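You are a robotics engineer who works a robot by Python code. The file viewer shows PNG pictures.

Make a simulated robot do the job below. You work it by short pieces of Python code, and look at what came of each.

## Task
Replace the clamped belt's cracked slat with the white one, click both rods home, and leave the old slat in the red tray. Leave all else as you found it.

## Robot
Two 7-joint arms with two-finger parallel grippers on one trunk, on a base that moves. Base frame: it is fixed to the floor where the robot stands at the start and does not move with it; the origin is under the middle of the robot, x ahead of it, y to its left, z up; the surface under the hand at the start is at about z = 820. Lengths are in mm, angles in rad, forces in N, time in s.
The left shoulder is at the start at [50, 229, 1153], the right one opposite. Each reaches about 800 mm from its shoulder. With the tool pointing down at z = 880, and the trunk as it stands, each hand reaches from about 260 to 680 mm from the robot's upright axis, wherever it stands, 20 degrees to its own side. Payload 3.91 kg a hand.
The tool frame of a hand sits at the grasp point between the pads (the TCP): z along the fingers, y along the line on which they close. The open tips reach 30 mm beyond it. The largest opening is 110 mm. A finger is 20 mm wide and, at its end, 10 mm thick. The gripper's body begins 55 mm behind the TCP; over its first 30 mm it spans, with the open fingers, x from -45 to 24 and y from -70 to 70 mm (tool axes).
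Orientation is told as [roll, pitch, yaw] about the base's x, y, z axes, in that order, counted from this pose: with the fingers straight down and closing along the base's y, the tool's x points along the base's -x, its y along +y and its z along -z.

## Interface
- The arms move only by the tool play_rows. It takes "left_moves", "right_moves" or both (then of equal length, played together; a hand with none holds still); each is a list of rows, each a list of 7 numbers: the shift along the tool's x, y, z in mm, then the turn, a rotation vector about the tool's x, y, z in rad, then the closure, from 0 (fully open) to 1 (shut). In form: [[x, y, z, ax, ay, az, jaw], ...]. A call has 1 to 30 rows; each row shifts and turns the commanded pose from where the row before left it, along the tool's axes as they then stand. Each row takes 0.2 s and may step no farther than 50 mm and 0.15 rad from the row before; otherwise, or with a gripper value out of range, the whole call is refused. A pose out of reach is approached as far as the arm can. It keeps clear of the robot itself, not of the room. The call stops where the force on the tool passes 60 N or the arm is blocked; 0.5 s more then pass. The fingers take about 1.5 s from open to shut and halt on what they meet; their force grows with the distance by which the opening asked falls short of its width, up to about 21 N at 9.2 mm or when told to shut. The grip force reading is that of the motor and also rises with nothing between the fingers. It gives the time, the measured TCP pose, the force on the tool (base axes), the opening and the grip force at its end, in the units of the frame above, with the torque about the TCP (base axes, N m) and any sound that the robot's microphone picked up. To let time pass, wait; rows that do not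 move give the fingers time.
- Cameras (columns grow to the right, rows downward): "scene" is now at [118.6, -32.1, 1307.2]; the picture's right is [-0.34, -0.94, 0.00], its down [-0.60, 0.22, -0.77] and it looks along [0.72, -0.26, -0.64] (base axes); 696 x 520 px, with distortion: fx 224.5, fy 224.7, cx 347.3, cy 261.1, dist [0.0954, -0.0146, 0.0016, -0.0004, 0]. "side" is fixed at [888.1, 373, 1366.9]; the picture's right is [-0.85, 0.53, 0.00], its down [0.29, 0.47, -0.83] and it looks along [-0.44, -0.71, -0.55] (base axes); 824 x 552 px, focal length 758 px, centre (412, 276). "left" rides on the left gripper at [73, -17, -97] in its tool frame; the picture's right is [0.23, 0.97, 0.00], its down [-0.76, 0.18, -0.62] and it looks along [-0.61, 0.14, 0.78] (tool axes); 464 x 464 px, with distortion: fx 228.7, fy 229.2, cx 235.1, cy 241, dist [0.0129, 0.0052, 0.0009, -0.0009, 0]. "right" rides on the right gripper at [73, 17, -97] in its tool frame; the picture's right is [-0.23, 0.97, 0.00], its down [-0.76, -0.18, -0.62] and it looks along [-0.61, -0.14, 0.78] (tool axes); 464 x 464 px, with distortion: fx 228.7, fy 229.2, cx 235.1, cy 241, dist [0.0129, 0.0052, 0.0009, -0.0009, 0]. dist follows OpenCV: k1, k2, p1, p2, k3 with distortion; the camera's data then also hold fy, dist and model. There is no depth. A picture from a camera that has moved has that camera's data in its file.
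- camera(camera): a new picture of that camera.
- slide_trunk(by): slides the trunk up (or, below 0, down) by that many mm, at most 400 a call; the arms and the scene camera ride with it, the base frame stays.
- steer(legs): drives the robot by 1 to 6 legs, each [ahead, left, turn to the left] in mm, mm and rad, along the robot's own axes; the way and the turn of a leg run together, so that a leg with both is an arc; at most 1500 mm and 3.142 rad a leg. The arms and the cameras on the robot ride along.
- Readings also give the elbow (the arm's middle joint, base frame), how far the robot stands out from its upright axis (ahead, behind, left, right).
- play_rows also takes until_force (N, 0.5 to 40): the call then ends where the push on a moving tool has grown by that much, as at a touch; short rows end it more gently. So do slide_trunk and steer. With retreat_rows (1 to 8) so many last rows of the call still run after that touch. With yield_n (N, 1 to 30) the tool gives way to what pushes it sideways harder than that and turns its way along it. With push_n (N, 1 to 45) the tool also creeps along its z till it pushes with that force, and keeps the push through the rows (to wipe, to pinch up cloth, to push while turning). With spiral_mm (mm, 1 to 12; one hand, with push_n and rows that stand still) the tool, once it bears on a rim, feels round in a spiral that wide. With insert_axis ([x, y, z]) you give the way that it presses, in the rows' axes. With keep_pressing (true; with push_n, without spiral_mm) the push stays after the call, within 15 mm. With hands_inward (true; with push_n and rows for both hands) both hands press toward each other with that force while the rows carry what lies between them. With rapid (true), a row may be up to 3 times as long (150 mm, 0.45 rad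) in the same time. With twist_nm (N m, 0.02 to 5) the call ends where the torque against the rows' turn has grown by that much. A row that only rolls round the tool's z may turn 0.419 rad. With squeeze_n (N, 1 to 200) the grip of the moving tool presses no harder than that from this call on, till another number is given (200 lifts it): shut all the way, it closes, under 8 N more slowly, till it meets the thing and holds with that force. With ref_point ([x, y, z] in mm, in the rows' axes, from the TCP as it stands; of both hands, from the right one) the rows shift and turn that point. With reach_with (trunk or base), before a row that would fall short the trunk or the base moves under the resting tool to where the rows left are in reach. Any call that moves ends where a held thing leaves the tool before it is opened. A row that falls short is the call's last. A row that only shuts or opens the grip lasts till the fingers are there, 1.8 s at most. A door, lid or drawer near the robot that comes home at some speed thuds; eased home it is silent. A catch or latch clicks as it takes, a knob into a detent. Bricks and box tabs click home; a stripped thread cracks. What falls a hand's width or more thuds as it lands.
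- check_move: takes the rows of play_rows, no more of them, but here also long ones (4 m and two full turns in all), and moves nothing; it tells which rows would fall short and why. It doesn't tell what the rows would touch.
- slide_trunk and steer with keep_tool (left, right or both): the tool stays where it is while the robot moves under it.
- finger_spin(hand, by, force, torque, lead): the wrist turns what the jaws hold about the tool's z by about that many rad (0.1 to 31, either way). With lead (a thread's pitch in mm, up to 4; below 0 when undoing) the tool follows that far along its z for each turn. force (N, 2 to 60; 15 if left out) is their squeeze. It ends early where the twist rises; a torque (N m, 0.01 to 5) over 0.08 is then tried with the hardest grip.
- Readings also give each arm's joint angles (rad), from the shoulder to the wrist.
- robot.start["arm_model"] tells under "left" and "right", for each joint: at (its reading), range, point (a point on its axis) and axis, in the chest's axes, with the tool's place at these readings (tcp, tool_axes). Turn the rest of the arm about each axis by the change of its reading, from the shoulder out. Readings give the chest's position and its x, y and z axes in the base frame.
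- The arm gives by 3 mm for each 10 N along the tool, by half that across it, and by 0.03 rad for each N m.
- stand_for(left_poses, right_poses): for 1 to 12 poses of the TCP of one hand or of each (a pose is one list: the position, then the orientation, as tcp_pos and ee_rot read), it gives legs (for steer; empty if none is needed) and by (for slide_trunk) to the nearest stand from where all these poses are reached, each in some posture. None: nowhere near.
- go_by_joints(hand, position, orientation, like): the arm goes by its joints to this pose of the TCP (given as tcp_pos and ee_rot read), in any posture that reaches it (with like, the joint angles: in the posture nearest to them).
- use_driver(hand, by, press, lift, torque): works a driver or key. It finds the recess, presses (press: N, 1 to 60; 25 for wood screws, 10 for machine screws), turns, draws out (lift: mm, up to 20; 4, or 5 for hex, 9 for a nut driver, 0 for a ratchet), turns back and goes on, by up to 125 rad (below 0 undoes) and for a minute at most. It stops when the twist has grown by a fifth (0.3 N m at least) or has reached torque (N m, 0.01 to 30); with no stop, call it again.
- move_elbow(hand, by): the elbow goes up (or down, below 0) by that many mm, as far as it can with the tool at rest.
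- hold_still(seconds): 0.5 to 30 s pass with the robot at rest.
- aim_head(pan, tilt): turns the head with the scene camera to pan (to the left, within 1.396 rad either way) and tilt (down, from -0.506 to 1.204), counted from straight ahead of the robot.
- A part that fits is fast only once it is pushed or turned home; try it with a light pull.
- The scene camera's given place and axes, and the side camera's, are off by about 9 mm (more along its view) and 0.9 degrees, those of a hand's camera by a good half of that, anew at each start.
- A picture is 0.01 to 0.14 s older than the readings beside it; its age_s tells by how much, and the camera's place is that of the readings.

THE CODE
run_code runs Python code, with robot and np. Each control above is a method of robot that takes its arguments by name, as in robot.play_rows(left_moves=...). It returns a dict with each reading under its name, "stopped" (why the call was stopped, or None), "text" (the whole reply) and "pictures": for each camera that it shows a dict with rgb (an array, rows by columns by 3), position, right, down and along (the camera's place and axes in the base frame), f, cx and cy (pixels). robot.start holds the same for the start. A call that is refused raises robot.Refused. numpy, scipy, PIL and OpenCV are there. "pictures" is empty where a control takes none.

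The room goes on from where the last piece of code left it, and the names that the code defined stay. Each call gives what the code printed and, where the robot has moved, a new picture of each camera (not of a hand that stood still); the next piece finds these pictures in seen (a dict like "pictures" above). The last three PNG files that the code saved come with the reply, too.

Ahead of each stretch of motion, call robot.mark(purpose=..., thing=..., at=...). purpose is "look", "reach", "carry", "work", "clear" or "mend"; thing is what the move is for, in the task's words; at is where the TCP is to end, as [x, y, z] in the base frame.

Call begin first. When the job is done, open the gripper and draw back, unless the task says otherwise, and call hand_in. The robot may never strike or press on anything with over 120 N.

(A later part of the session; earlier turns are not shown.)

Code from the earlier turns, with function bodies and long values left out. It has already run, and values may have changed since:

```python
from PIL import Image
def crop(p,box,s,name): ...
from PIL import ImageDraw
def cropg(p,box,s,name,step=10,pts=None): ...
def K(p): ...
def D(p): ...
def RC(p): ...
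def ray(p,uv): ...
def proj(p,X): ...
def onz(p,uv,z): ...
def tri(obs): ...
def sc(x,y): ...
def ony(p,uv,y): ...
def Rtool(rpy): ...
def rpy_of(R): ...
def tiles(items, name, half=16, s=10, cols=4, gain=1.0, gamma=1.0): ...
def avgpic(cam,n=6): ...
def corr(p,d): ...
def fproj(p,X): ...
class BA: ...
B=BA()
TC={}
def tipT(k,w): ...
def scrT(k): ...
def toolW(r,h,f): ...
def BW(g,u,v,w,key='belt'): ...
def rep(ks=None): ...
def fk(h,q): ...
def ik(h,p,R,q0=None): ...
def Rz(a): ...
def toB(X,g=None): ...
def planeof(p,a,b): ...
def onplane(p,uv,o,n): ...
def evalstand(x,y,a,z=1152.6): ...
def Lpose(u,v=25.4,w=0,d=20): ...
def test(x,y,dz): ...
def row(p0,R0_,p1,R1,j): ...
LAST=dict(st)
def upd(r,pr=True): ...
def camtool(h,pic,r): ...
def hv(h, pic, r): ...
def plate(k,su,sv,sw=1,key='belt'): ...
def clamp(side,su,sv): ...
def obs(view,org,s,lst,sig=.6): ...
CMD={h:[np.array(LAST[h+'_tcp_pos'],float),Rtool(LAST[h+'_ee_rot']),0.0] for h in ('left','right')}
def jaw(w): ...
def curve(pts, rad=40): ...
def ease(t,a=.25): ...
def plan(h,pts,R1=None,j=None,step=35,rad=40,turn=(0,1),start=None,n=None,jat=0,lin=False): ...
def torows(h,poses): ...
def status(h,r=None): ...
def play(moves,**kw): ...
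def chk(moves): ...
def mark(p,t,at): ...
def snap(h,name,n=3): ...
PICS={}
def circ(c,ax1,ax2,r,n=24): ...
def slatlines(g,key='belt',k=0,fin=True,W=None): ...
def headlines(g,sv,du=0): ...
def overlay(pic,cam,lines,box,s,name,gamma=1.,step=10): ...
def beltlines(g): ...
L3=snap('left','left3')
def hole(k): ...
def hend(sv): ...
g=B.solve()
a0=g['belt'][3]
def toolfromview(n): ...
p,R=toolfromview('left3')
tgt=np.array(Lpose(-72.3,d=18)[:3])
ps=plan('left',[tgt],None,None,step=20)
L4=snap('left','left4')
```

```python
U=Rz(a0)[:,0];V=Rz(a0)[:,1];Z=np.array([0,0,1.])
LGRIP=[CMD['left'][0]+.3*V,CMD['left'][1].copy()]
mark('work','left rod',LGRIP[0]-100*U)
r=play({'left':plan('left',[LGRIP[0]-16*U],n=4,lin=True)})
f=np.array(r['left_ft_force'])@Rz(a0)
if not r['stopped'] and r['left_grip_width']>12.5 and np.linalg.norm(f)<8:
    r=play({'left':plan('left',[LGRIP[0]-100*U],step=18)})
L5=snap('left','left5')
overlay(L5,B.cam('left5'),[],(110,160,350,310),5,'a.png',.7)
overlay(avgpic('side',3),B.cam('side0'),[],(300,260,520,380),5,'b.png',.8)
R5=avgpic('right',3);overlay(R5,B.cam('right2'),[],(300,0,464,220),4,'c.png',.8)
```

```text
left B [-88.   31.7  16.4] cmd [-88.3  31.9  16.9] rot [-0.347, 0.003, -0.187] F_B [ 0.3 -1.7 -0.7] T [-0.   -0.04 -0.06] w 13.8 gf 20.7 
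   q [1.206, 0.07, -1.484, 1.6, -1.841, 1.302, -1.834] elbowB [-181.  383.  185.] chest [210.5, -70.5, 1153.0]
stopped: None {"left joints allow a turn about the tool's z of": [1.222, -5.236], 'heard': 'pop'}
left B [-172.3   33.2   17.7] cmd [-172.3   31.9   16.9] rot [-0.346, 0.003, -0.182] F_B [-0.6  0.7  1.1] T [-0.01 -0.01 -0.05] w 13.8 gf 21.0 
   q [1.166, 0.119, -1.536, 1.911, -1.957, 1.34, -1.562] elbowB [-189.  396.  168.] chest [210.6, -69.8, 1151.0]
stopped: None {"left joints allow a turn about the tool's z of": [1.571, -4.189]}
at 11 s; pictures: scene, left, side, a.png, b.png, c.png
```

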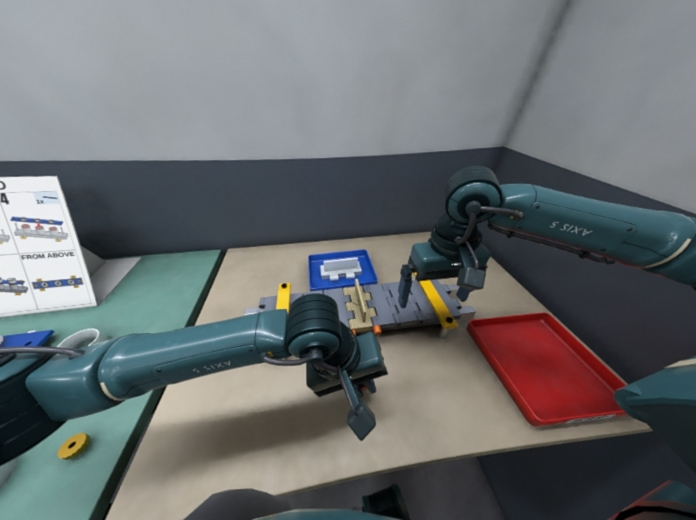

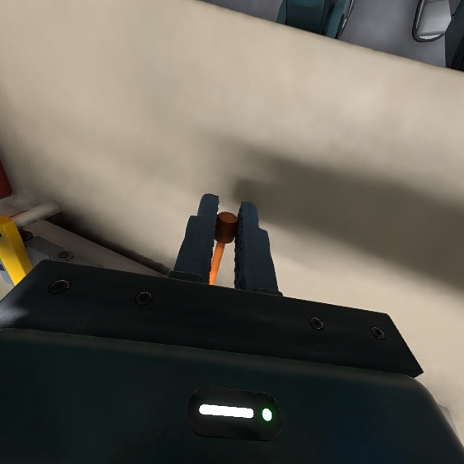

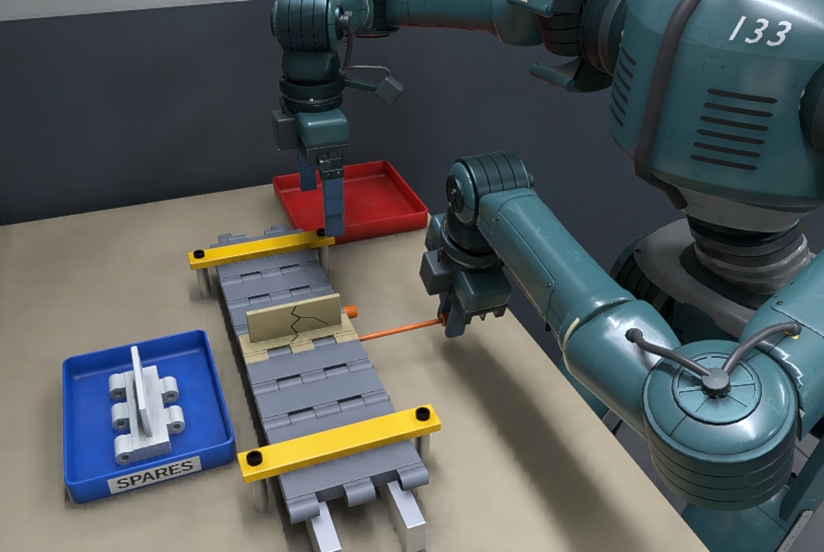

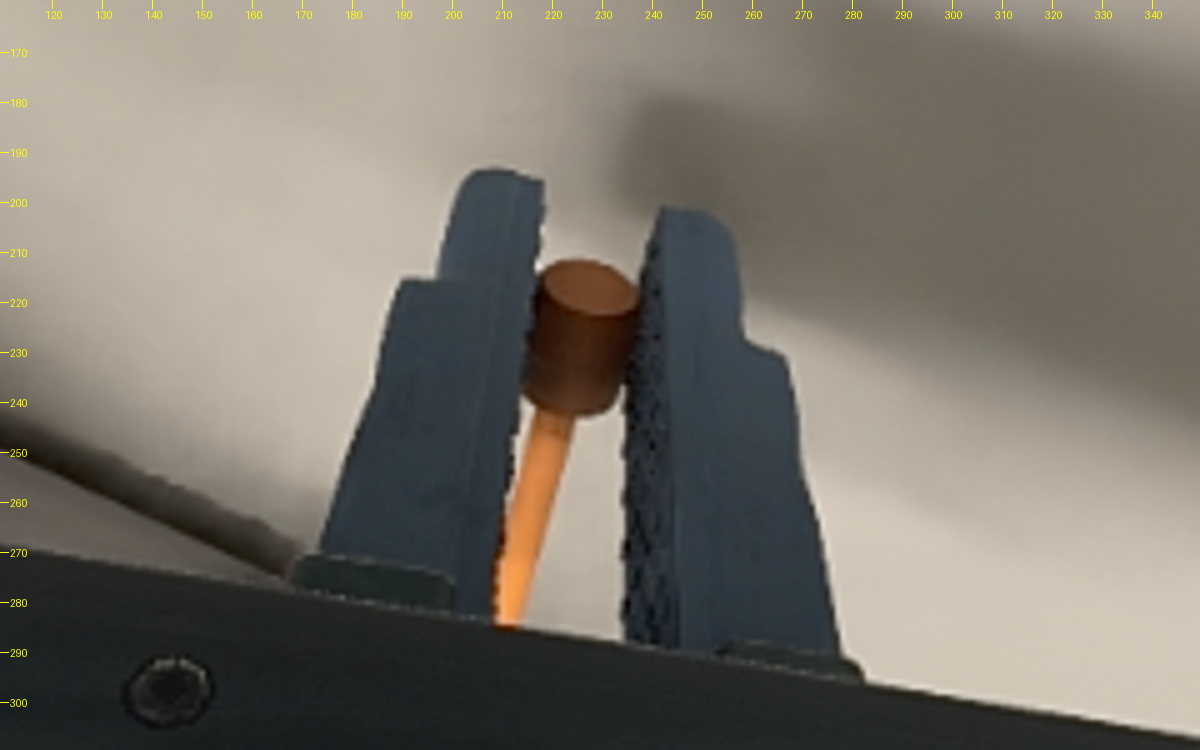

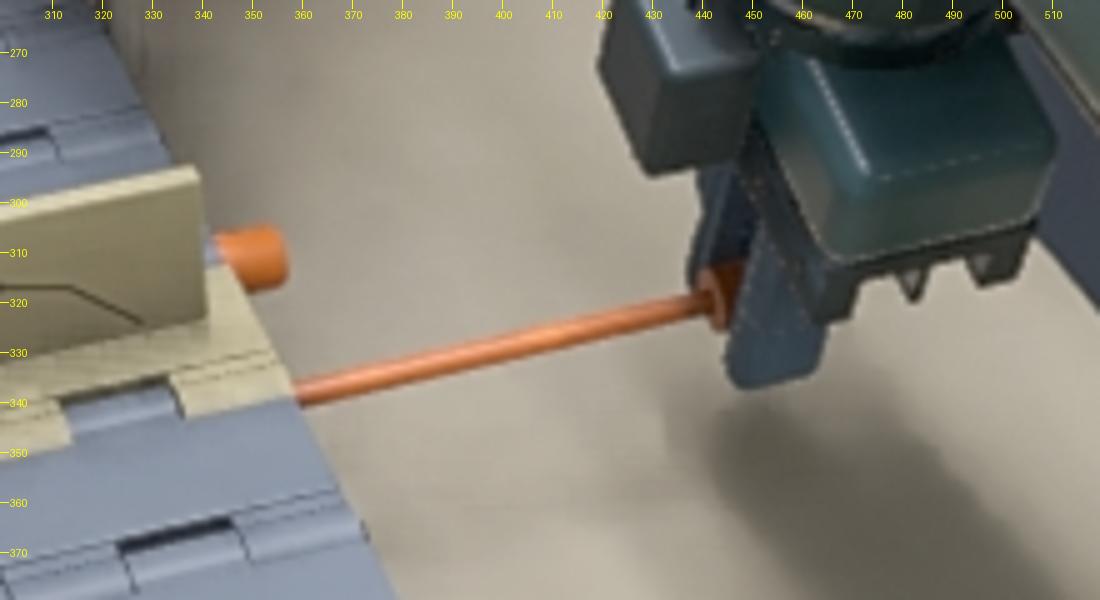

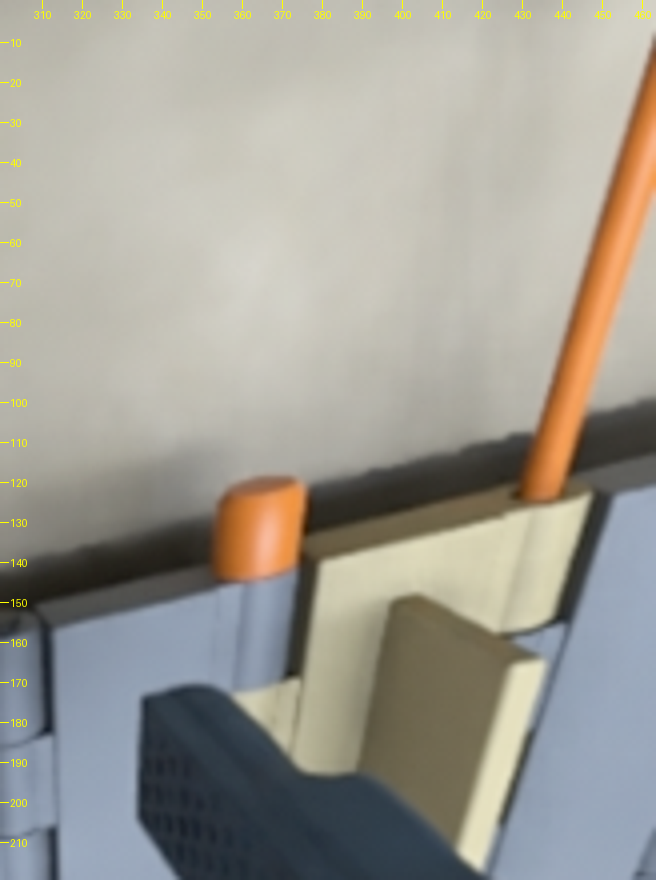

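```python
SIDE5=avgpic('side',4)
mark('work','left rod',LGRIP[0]-131*U)
r=play({'left':plan('left',[LGRIP[0]-131*U],step=14)})
L6=snap('left','left6');SIDE6=avgpic('side',4);R6=snap('right','right6');C6=avgpic('scene',4)
overlay(SIDE6,B.cam('side0'),[],(300,260,520,380),5,'b.png',.8)
overlay(R6,B.cam('right6'),beltlines(g),(340,40,464,200),7,'c.png',.8)
overlay(C6,B.cam('scene2'),[],(320,290,400,370),8,'a.png',.8)
```

```text
left B [-203.4   31.5   17. ] cmd [-203.3   31.9   16.9] rot [-0.346, 0.003, -0.184] F_B [-0.3  0.6 -0.9] T [-0.02 -0.    0.  ] w 13.8 gf 20.7 
   q [1.15, 0.119, -1.566, 2.004, -2.004, 1.358, -1.466] elbowB [-191.  395.  162.] chest [210.7, -69.8, 1151.0]
stopped: None {"left joints allow a turn about the tool's z of": [1.745, -3.84]}
at 12 s; pictures: scene, left, side, b.png, c.png, a.png
```

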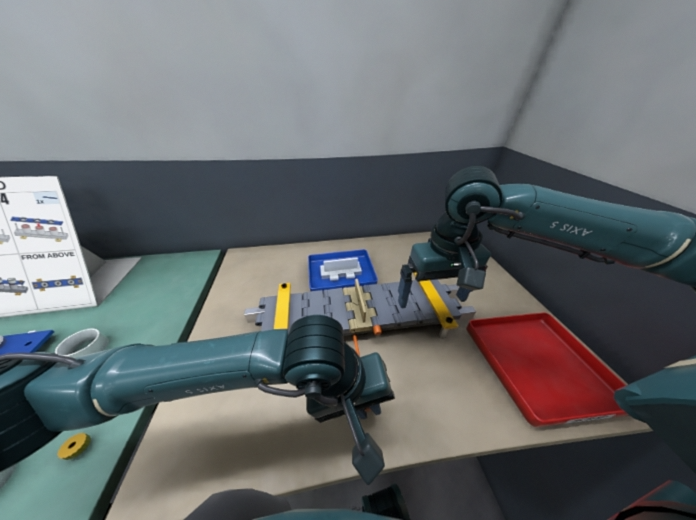

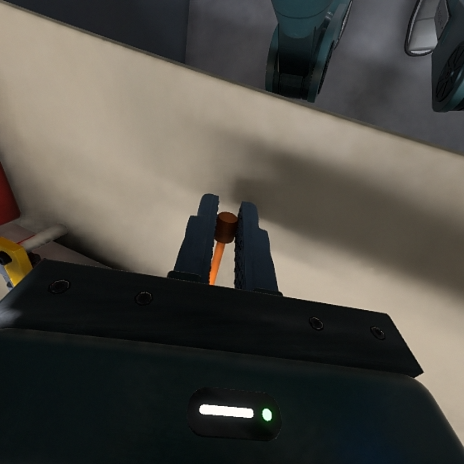

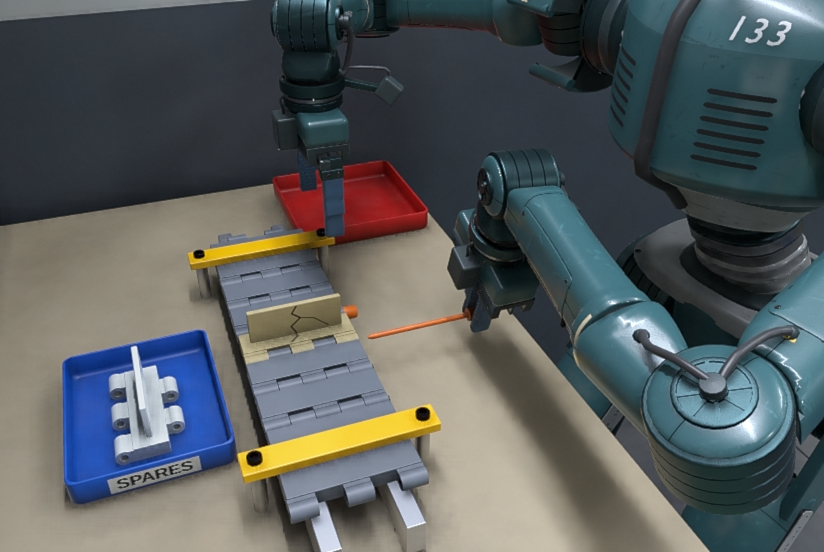

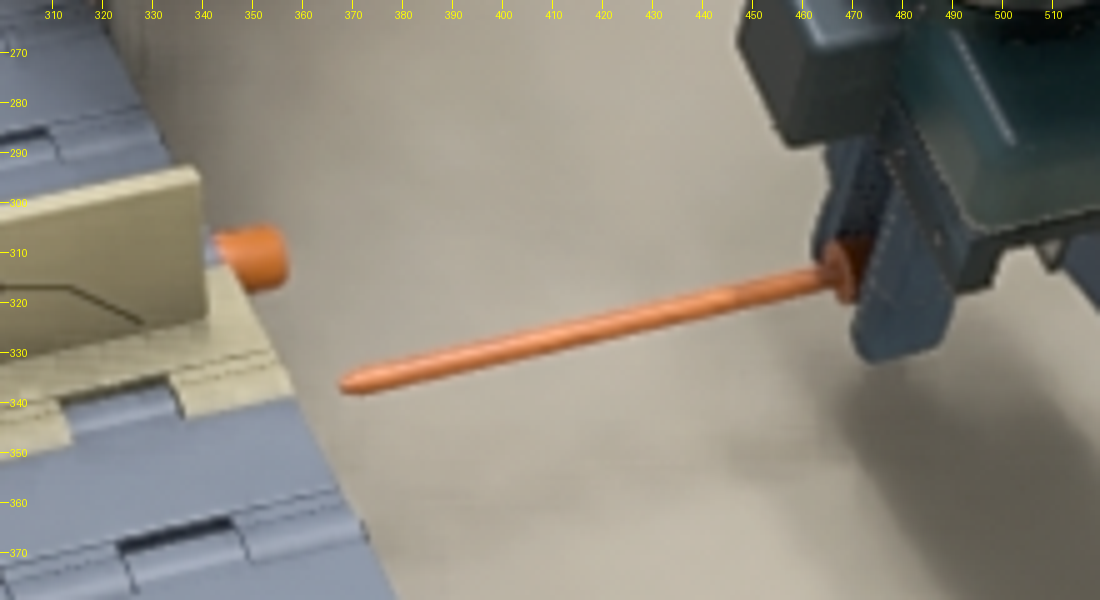

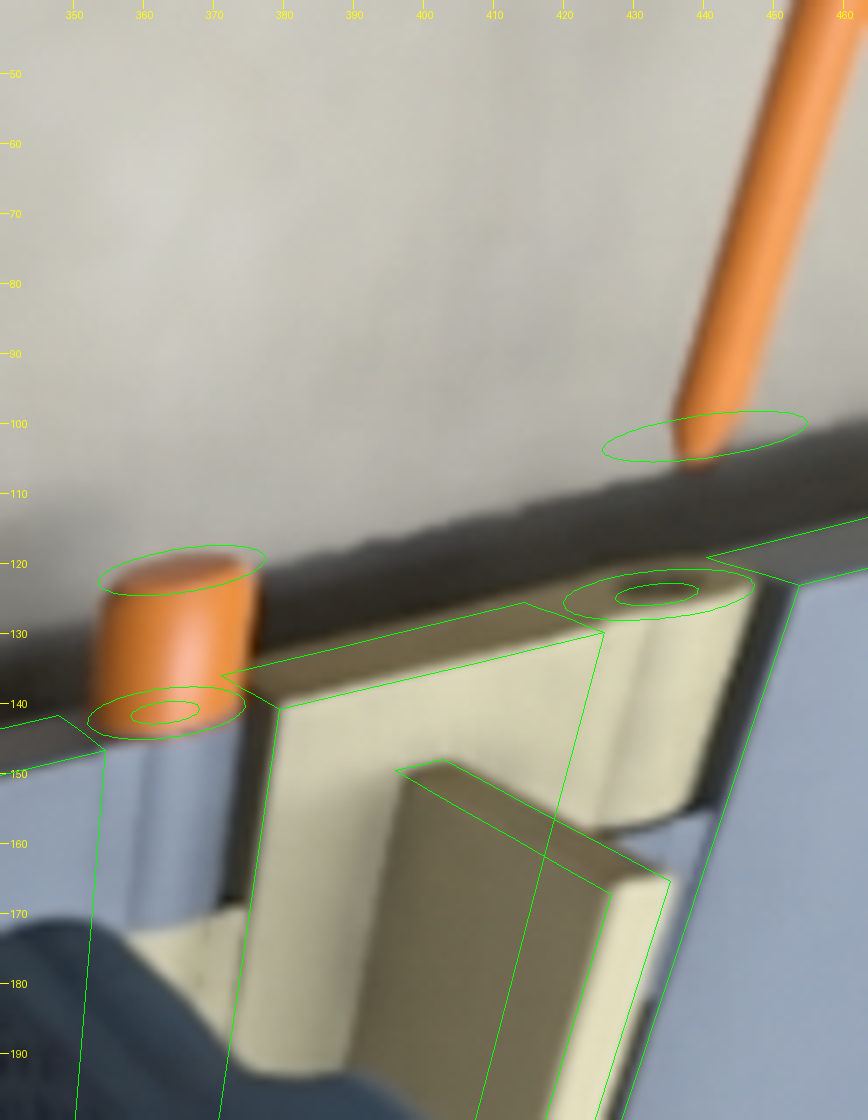

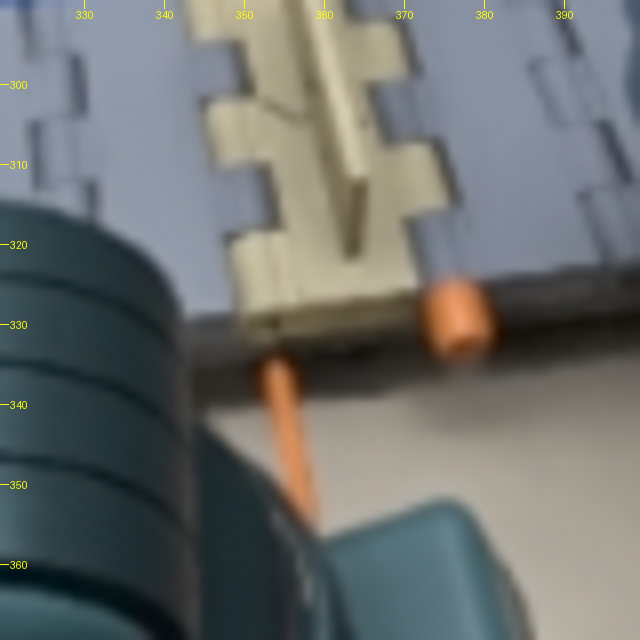

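```python
Sx=B.cam('side0');Rc=B.cam('right2')
tip,e=tri([(Sx,(367.5,336.3)),(Rc,(439.1,105.8))]);print('tip',toB(tip),e)
zb=g['belt'][2]
print('tip side',toB(onz(Sx,(367.5,336.3),zb)),'shoulder',toB(onz(Sx,(466.1,314.5),zb)),'shoulder at 100',toB(onz(Sx,(441.2,319.4),zb)))
def c7(x,y): return (340+x/7-.5,40+y/7-.5)
print('hole edges',[toB(onz(Rc,c7(*p),zb)) for p in [(613,591),(709,581)]])
print('rod edges',[toB(onz(Rc,c7(*p),zb)) for p in [(673,408),(748,402)]])
print('knuckle1 end',toB(onz(Rc,c7(160,933),zb+7)),'start',toB(onz(Rc,c7(110,748),zb+7)),'slat kn end',toB(onz(Rc,c7(630,829),zb+7)))
# other hinges
for p in [(617,431),(690,418),(624,520),(692,510),(634,602),(694,591),(637,668),(697,662)]: print(toB(onz(Rc,(140+p[0]/4-.5,80+p[1]/4-.5),zb+7)))
```

```text
tip [-72.984  25.493   0.461] [0.1, 0.1]
tip side [-73.058  24.876   0.   ] shoulder [-189.726   25.517    0.   ] shoulder at 100 [-159.794   24.298    0.   ]
hole edges [array([-61.825,  20.873,   0.   ]), array([-60.346,  30.596,   0.   ])]
rod edges [array([-79.095,  21.873,   0.   ]), array([-77.756,  29.03 ,   0.   ])]
knuckle1 end [-36.26  -26.233   7.   ] start [-60.491 -34.015   7.   ] slat kn end [-36.496  25.038   7.   ]
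[-36.548 -84.276   7.   ]
[-35.903 -68.308   7.   ]
[-12.958 -84.453   7.   ]
[-11.973 -68.55    7.   ]
[ 12.107 -83.767   7.   ]
[ 12.143 -68.75    7.   ]
[ 34.604 -84.481   7.   ]
[ 36.185 -68.634   7.   ]
at 12 s; pictures: none, as the robot has not moved
```

```python
RR=Rtool([0,0,a0])
def BP(u,v,w): return BW(B.g(),u,v,w)
LPARK=LGRIP[0]-131*U+105*V
pl_=plan('left',[LPARK],n=6)
pr_=plan('right',[BP(-73,-25.4,100),BP(-73,-25.4,62)],RR,jaw(38),n=6,rad=30)
chk({'left':pl_+[pl_[-1]]*3,'right':pr_+[[BP(-72,-25.4,18),RR,.7],[BP(-169,-25.4,18),RR,.7],[BP(0,0,45),RR,.7]]})
mark('reach','right rod',pr_[-1][0]);r=play({'left':pl_,'right':pr_})
R7=snap('right','right7')
overlay(R7,B.cam('right7'),beltlines(g),(60,120,400,310),4,'a.png',.8)
overlay(R7,B.cam('right7'),[],(0,100,464,330),3,'b.png',.7,20)
```

```text
every row is in reach
left B [-203.6  136.4   18. ] cmd [-203.3  136.9   16.9] rot [-0.348, 0.002, -0.183] F_B [ 0.1 -0.3  0.7] T [0.02 0.01 0.01] w 13.8 gf 20.9 
   q [1.161, 0.489, -1.546, 2.224, -1.944, 1.306, -1.614] elbowB [-235.  499.  178.] chest [210.7, -69.8, 1151.1]
right B [-72.6 -24.1  60.3] cmd [-73.  -25.4  62. ] rot [0.001, 0.002, -0.19] F_B [-0.4 -0.9 -0.2] T [-0.01  0.02  0.01] w 38.0 gf 0.0 
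   q [1.098, 0.88, -1.166, 2.145, -1.806, 1.752, -1.768] elbowB [-151. -313.  201.] chest [210.7, -69.8, 1151.1]
stopped: None {"left joints allow a turn about the tool's z of": [1.571, -5.061], "right joints allow a turn about the tool's z of": [4.712, -1.222]}
at 14 s; pictures: scene, right, left, side, a.png, b.png
```

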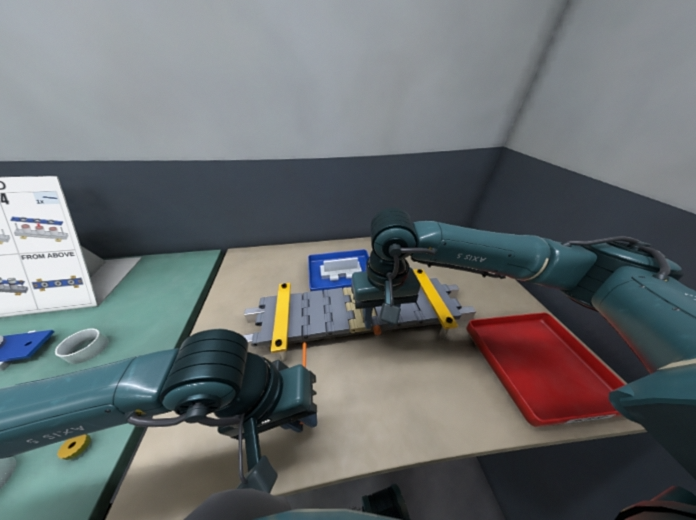

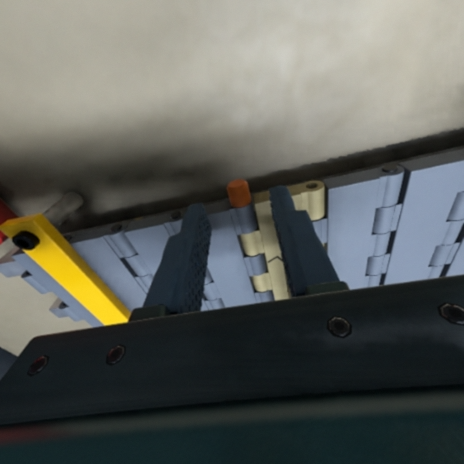

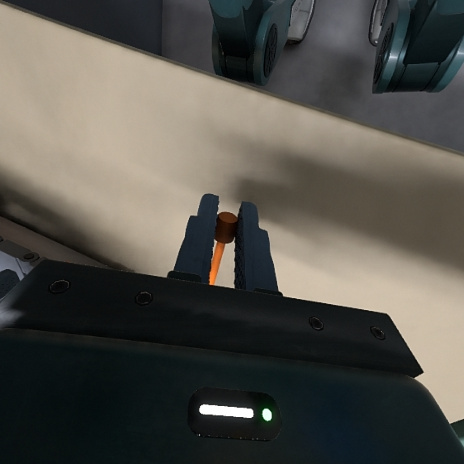

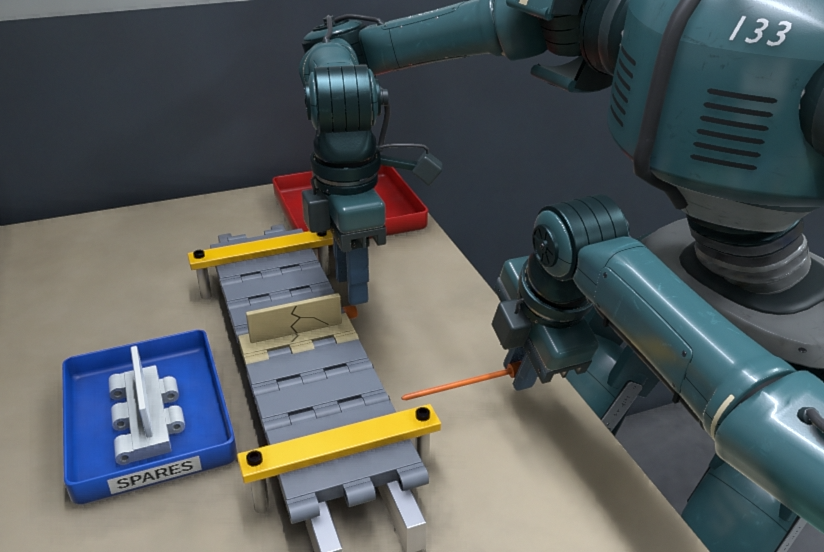

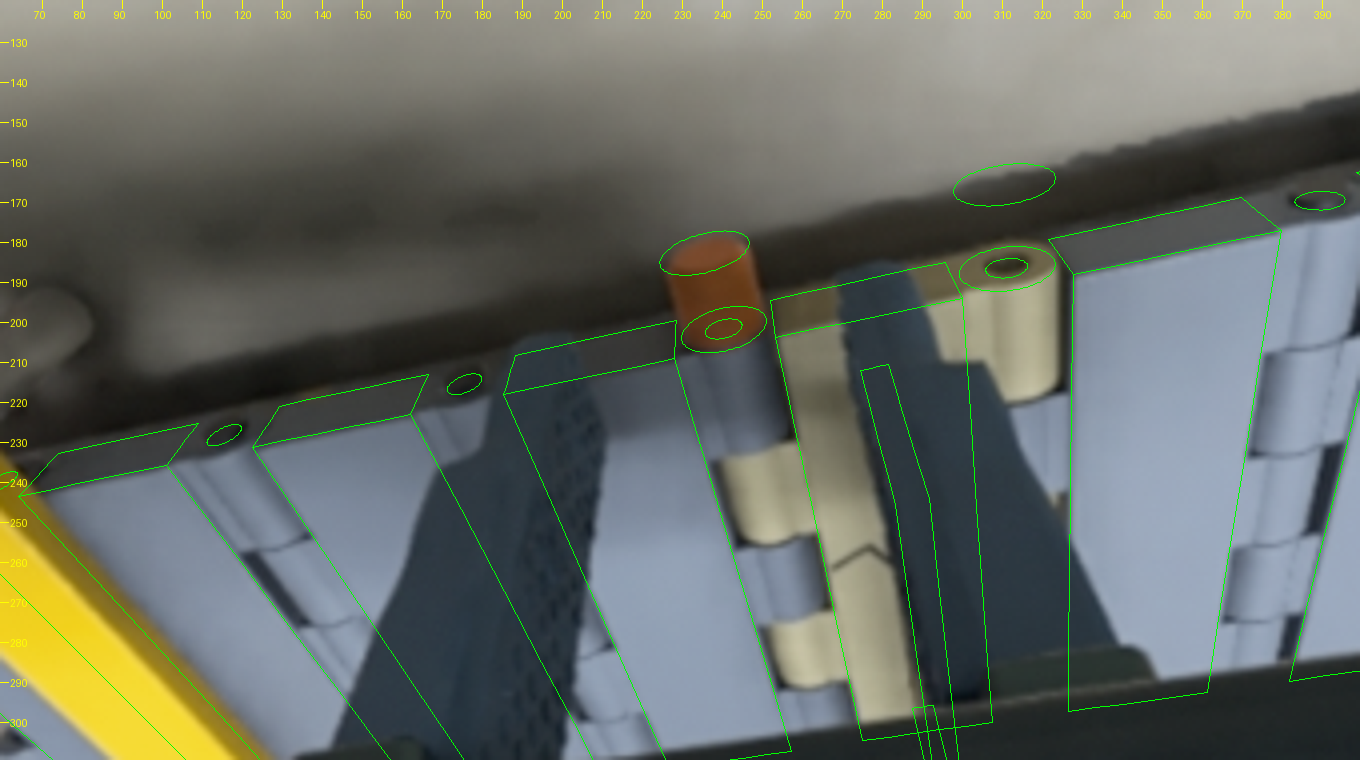

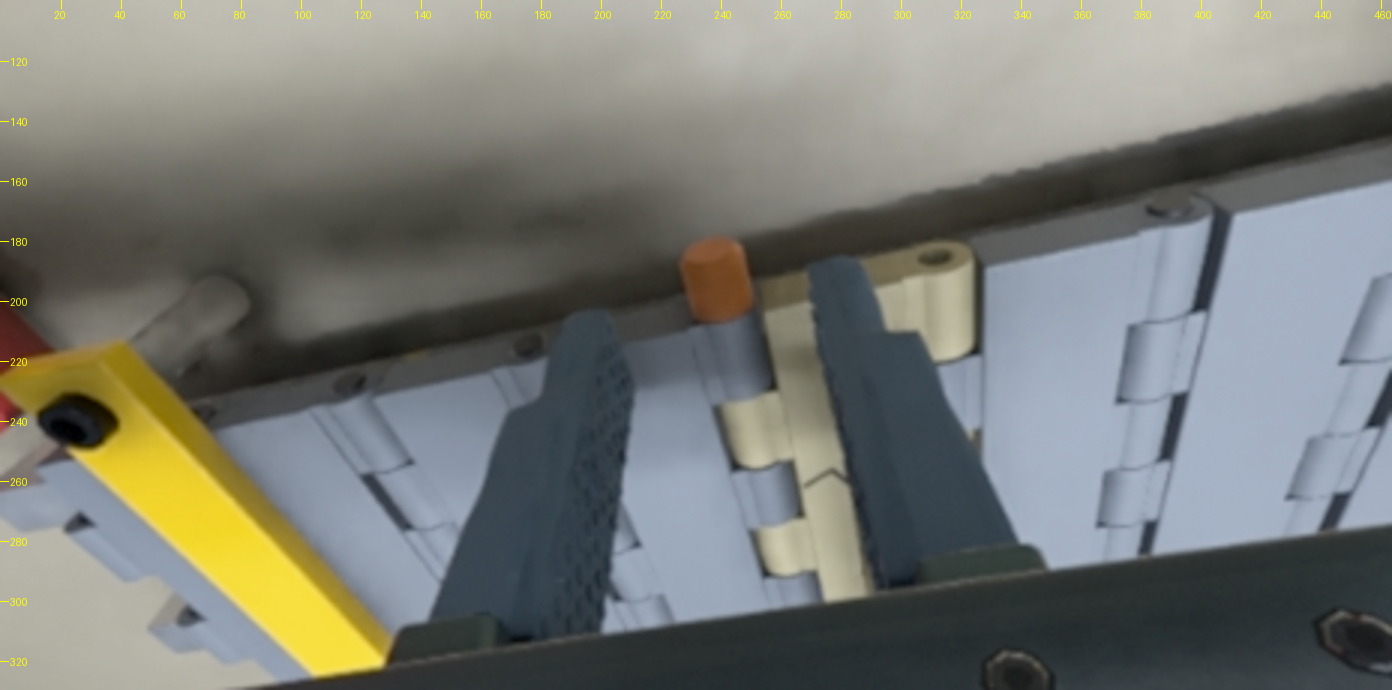

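```python
B.add('plug',[.5],.7)
def hole(k): return lambda g:BW(g,-g['dim'][1]-g['plug'][0],(k+.5)*g['dim'][0],0)
# re-tie earlier plug picks
for i,o in enumerate(B.obs):
    for nm,k in (('2(1004,566)',1),('0(201,207)',-3),('1(349,267)',-2),('2(1042,545)',2)):
        if o[0]=='left3' and o[4]==nm: B.obs[i]=(o[0],hole(k))+o[2:]
obs('right7',(0,100),3,[(hole(-3),(351,384)),(hole(-2),(528,346)),(hole(1),(1169,208)),('boltRN',(71,425)),(plate(1,-1,-1),(985,267)),(plate(2,-1,-1),(1232,212)),(plate(-2,-1,-1),(374,397)),(plate(1,-1,1),(1140,232)),(plate(-4,-1,-1),(34,466))],.6)
obs('right7',(60,120),4,[(hend(-1),(707,255))],.7)
obs('left4',(110,160),5,[(hend(-1),(232,137)),(hole(1),(935,537)),(plate(2,-1,-1),(1003,608)),(plate(2,-1,-1,-1),(1008,538)),(plate(-1,-1,1),(138,237)),(plate(0,-1,-1),(257,291))],.5)
obs('Tleft',(110,160),5,[(tipT('t-+',13.8),(545,181)),(tipT('t++',13.8),(663,208))],.6)
g=B.solve();rep(['belt','dim','head','fin','c_right','plug','spare']);a0=g['belt'][3];U=Rz(a0)[:,0];V=Rz(a0)[:,1]
p,R=toolfromview('right7');print(toB(p),rpy_of(R),toB(CMD['right'][0]),toB(LAST['right_tcp_pos']))
d=p-CMD['right'][0]
if np.linalg.norm(d)<3:
    CMD['right'][0]=CMD['right'][0]+.7*d
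    CMD['right'][1]=Rtool(rpy_of(CMD['right'][1])*.3+.7*rpy_of(R));RR=Rtool([0,0,a0])
    tgt=BP(-72.8,-25.4,18)
    ps=plan('right',[tgt],RR,None,step=20);ps.append([tgt,RR,1.0])
    mark('reach','right rod',tgt);r=play({'right':ps})
    R8=snap('right','right8')
    overlay(R8,B.cam('right8'),beltlines(g),(120,160,370,320),5,'a.png',.7)
```

```text
cost 142.18331896431138 nobs 140
  res side0 headL [-1.641  0.541]
c_right [-1.557 -1.616 10.091  0.     0.003 -0.002  0.001] +- [0.303 0.447 0.59  0.002 0.002 0.001 0.003]
belt [ 658.69  -248.605  860.976   -0.186] +- [0.457 0.355 0.672 0.001]
dim [50.741 59.701  6.797] +- [0.105 0.184 0.18 ]
fin [49.576 44.752  2.5  ] +- [0.333 0.471 1.   ]
head [7.742 8.   ] +- [0.112 3.   ]
spare [ 823.659 -254.69   831.21    -1.745] +- [0.908 1.287 1.386 0.01 ]
plug [0.933] +- [0.191]
[-72.612 -24.679  61.69 ] [ 0.001 -0.001 -0.189] [-73.095 -25.349  61.97 ] [-72.702 -24.035  60.224]
right B [-73.5 -24.9  16. ] cmd [-72.8 -25.4  18. ] rot [0.002, 0.002, -0.182] F_B [0.6 1.2 0.4] T [ 0.01 -0.03 -0.02] w 13.8 gf 21.0 
   q [1.018, 0.881, -1.222, 2.115, -1.913, 1.665, -1.805] elbowB [-163. -311.  186.] chest [210.7, -69.7, 1151.0]
stopped: None {"right joints allow a turn about the tool's z of": [4.887, -1.222]}
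at 16 s; pictures: scene, right, side, a.png
```

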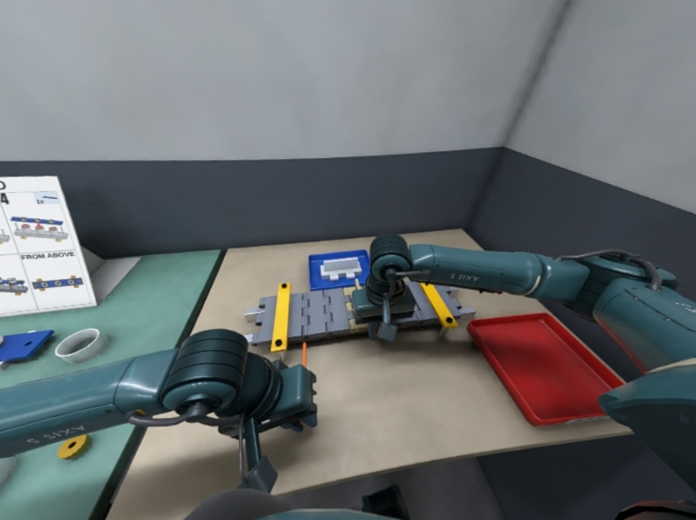

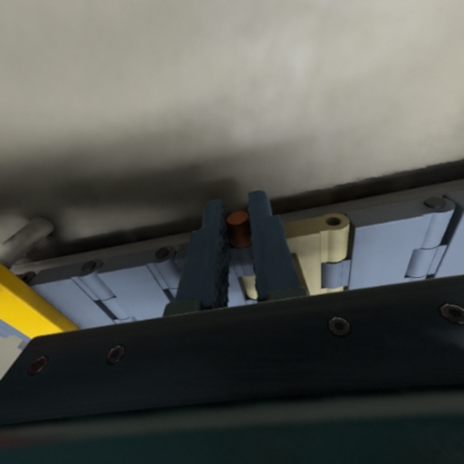

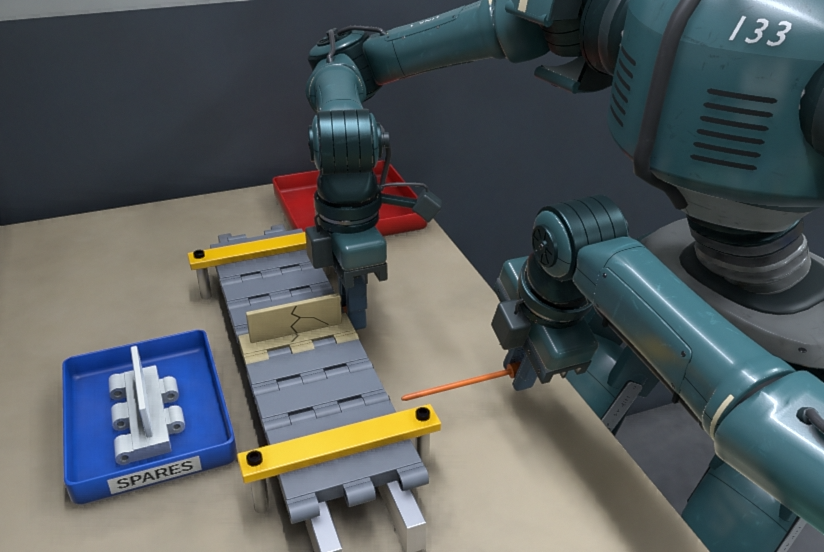

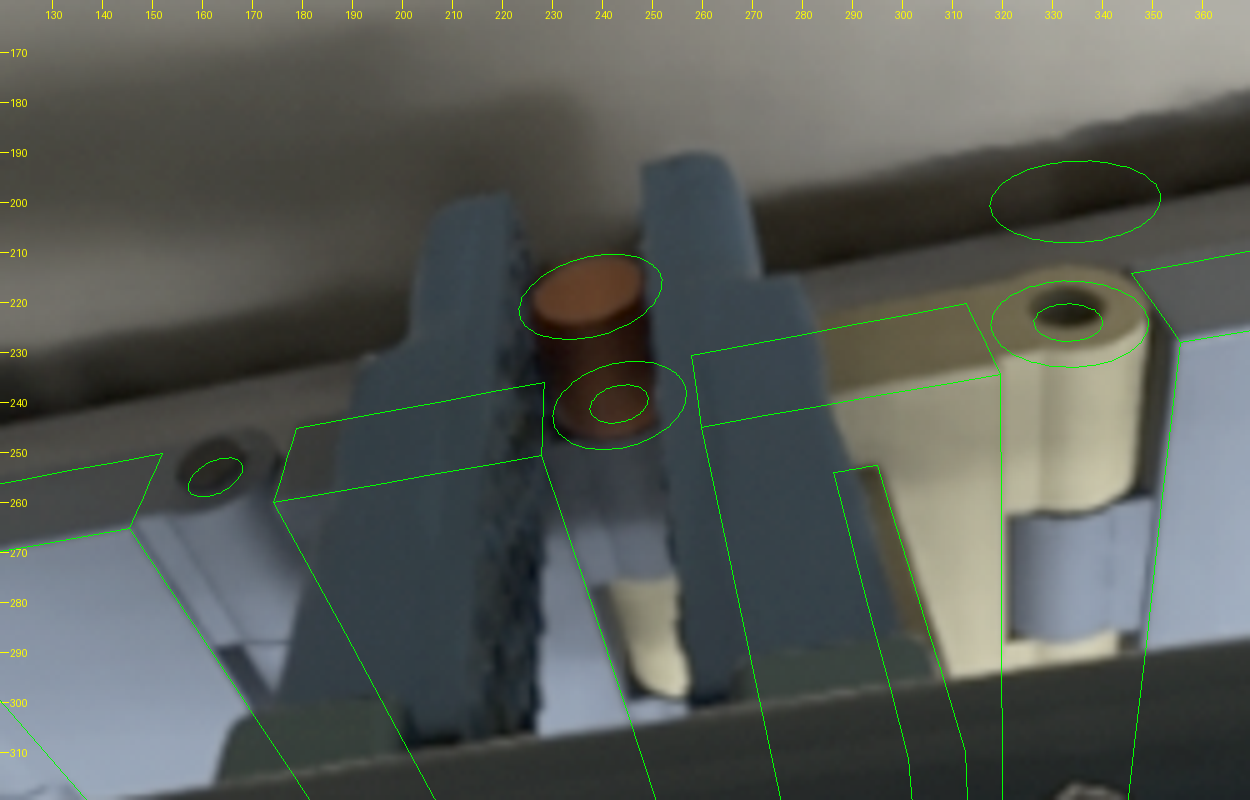

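```python
RGRIP=[CMD['right'][0].copy(),RR.copy()]
ps=[[RGRIP[0]-d*U,RR,1.0] for d in [3,7,12,20,33,49,65,79,89,94.5,96.5]]
mark('work','right rod',ps[-1][0]);r=play({'right':ps})
R9=snap('right','right9');SIDE9=avgpic('side',4)
overlay(R9,B.cam('right9'),[],(120,160,370,320),4,'a.png',.7)
overlay(SIDE9,B.cam('side0'),headlines(g,-1,-96.5),(300,260,520,380),5,'b.png',.8)
```

```text
right B [-169.6  -25.9   18.1] cmd [-169.3  -25.4   18. ] rot [0.0, 0.002, -0.182] F_B [0.2 0.4 0.4] T [-0.03  0.01  0.03] w 13.8 gf 21.1 
   q [0.935, 0.925, -1.269, 2.436, -1.981, 1.705, -1.536] elbowB [-177. -325.  171.] chest [210.6, -69.8, 1151.0]
stopped: None {"right joints allow a turn about the tool's z of": [4.712, -1.571], 'heard': 'pop'}
at 18 s; pictures: scene, right, side, a.png, b.png
```

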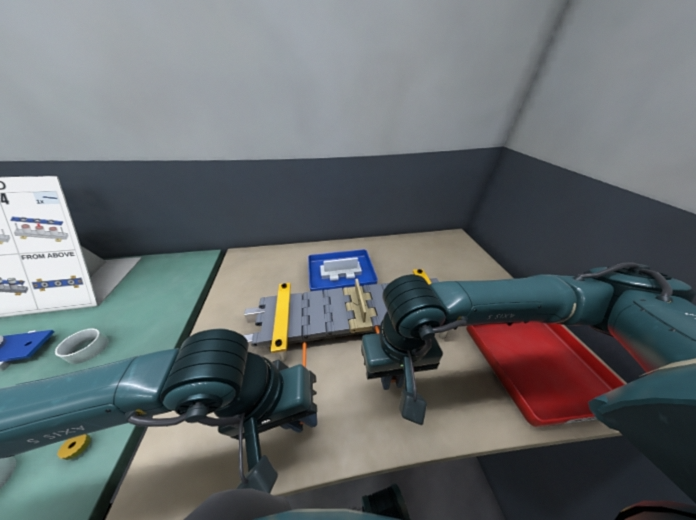

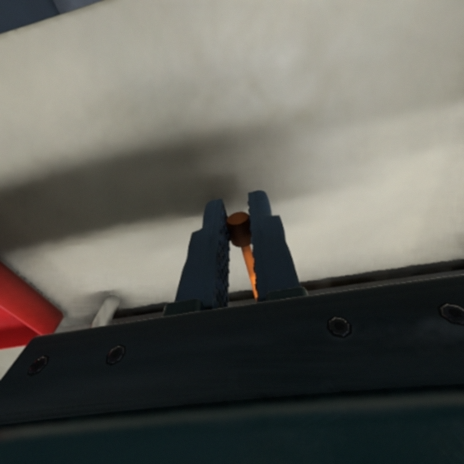

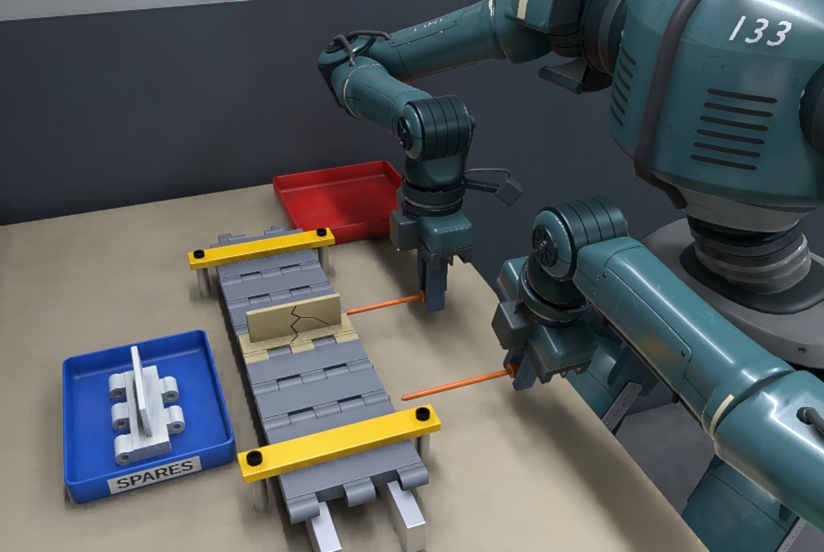

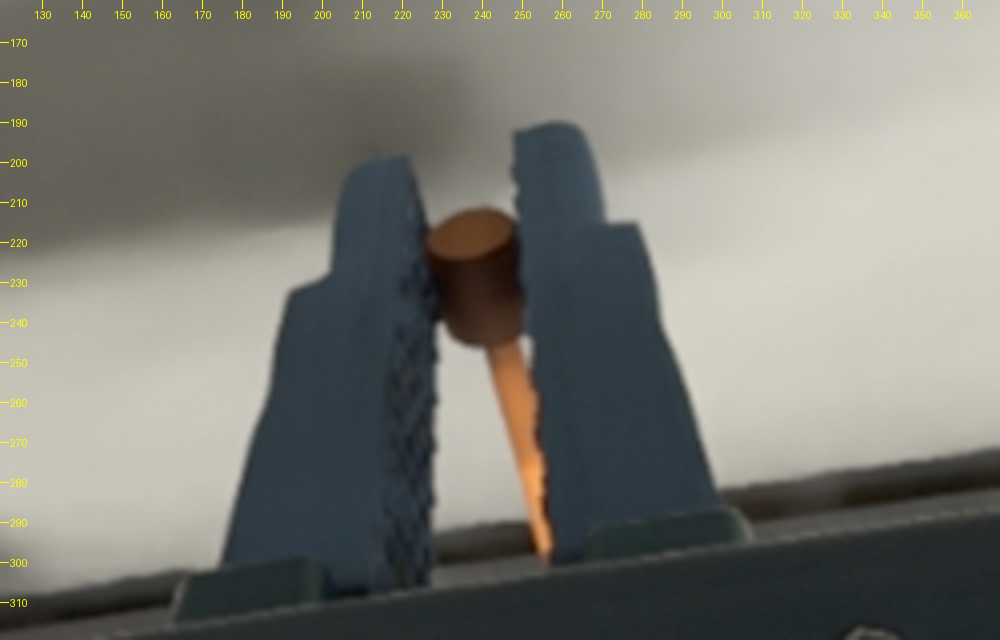

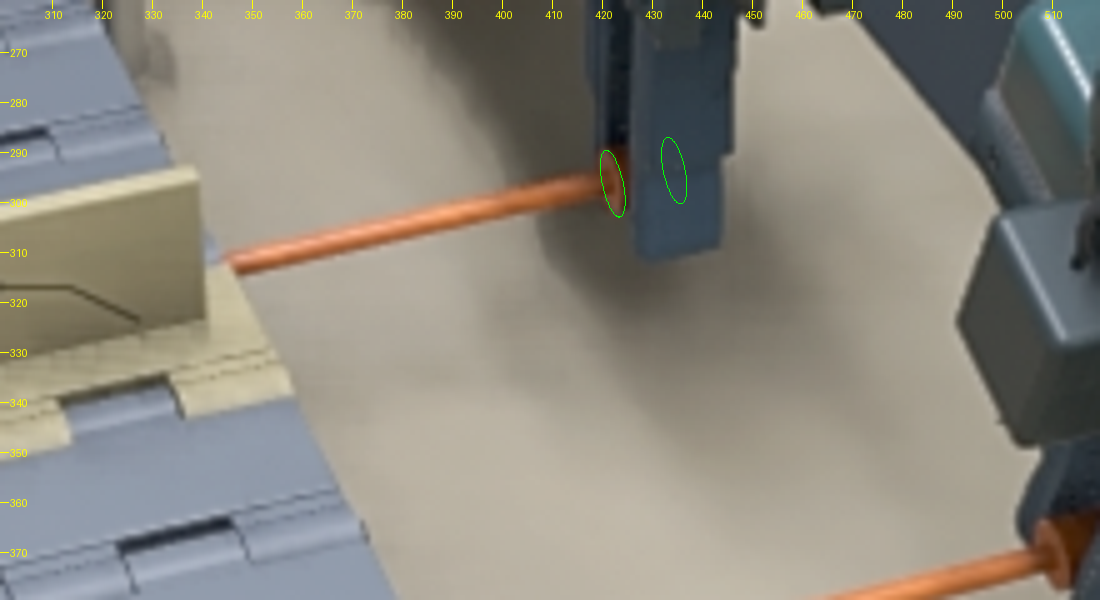

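```python
mark('clear','right rod',CMD['right'][0])
r=play({'right':[[CMD['right'][0],RR,jaw(30)]]})
R10=snap('right','right10');SIDE10=avgpic('side',4)
overlay(R10,B.cam('right10'),[],(120,160,370,320),4,'a.png',.7)
overlay(SIDE10,B.cam('side0'),headlines(g,-1,-96.5),(300,260,520,380),5,'b.png',.8)
```

```text
right B [-169.7  -25.9   18. ] cmd [-169.3  -25.4   18. ] rot [0.0, 0.002, -0.182] F_B [ 0.8  1.2 -0.4] T [-0.    0.02  0.02] w 29.5 gf 0.2 
   q [0.935, 0.925, -1.269, 2.436, -1.981, 1.705, -1.536] elbowB [-177. -325.  171.] chest [210.6, -69.8, 1151.0]
stopped: None {'left_mean force': [-0.22, 0.15, 0.13], 'right_mean force': [-0.44, -0.29, -0.17], "right joints allow a turn about the tool's z of": [4.712, -1.571]}
at 19 s; pictures: scene, right, side, a.png, b.png
```

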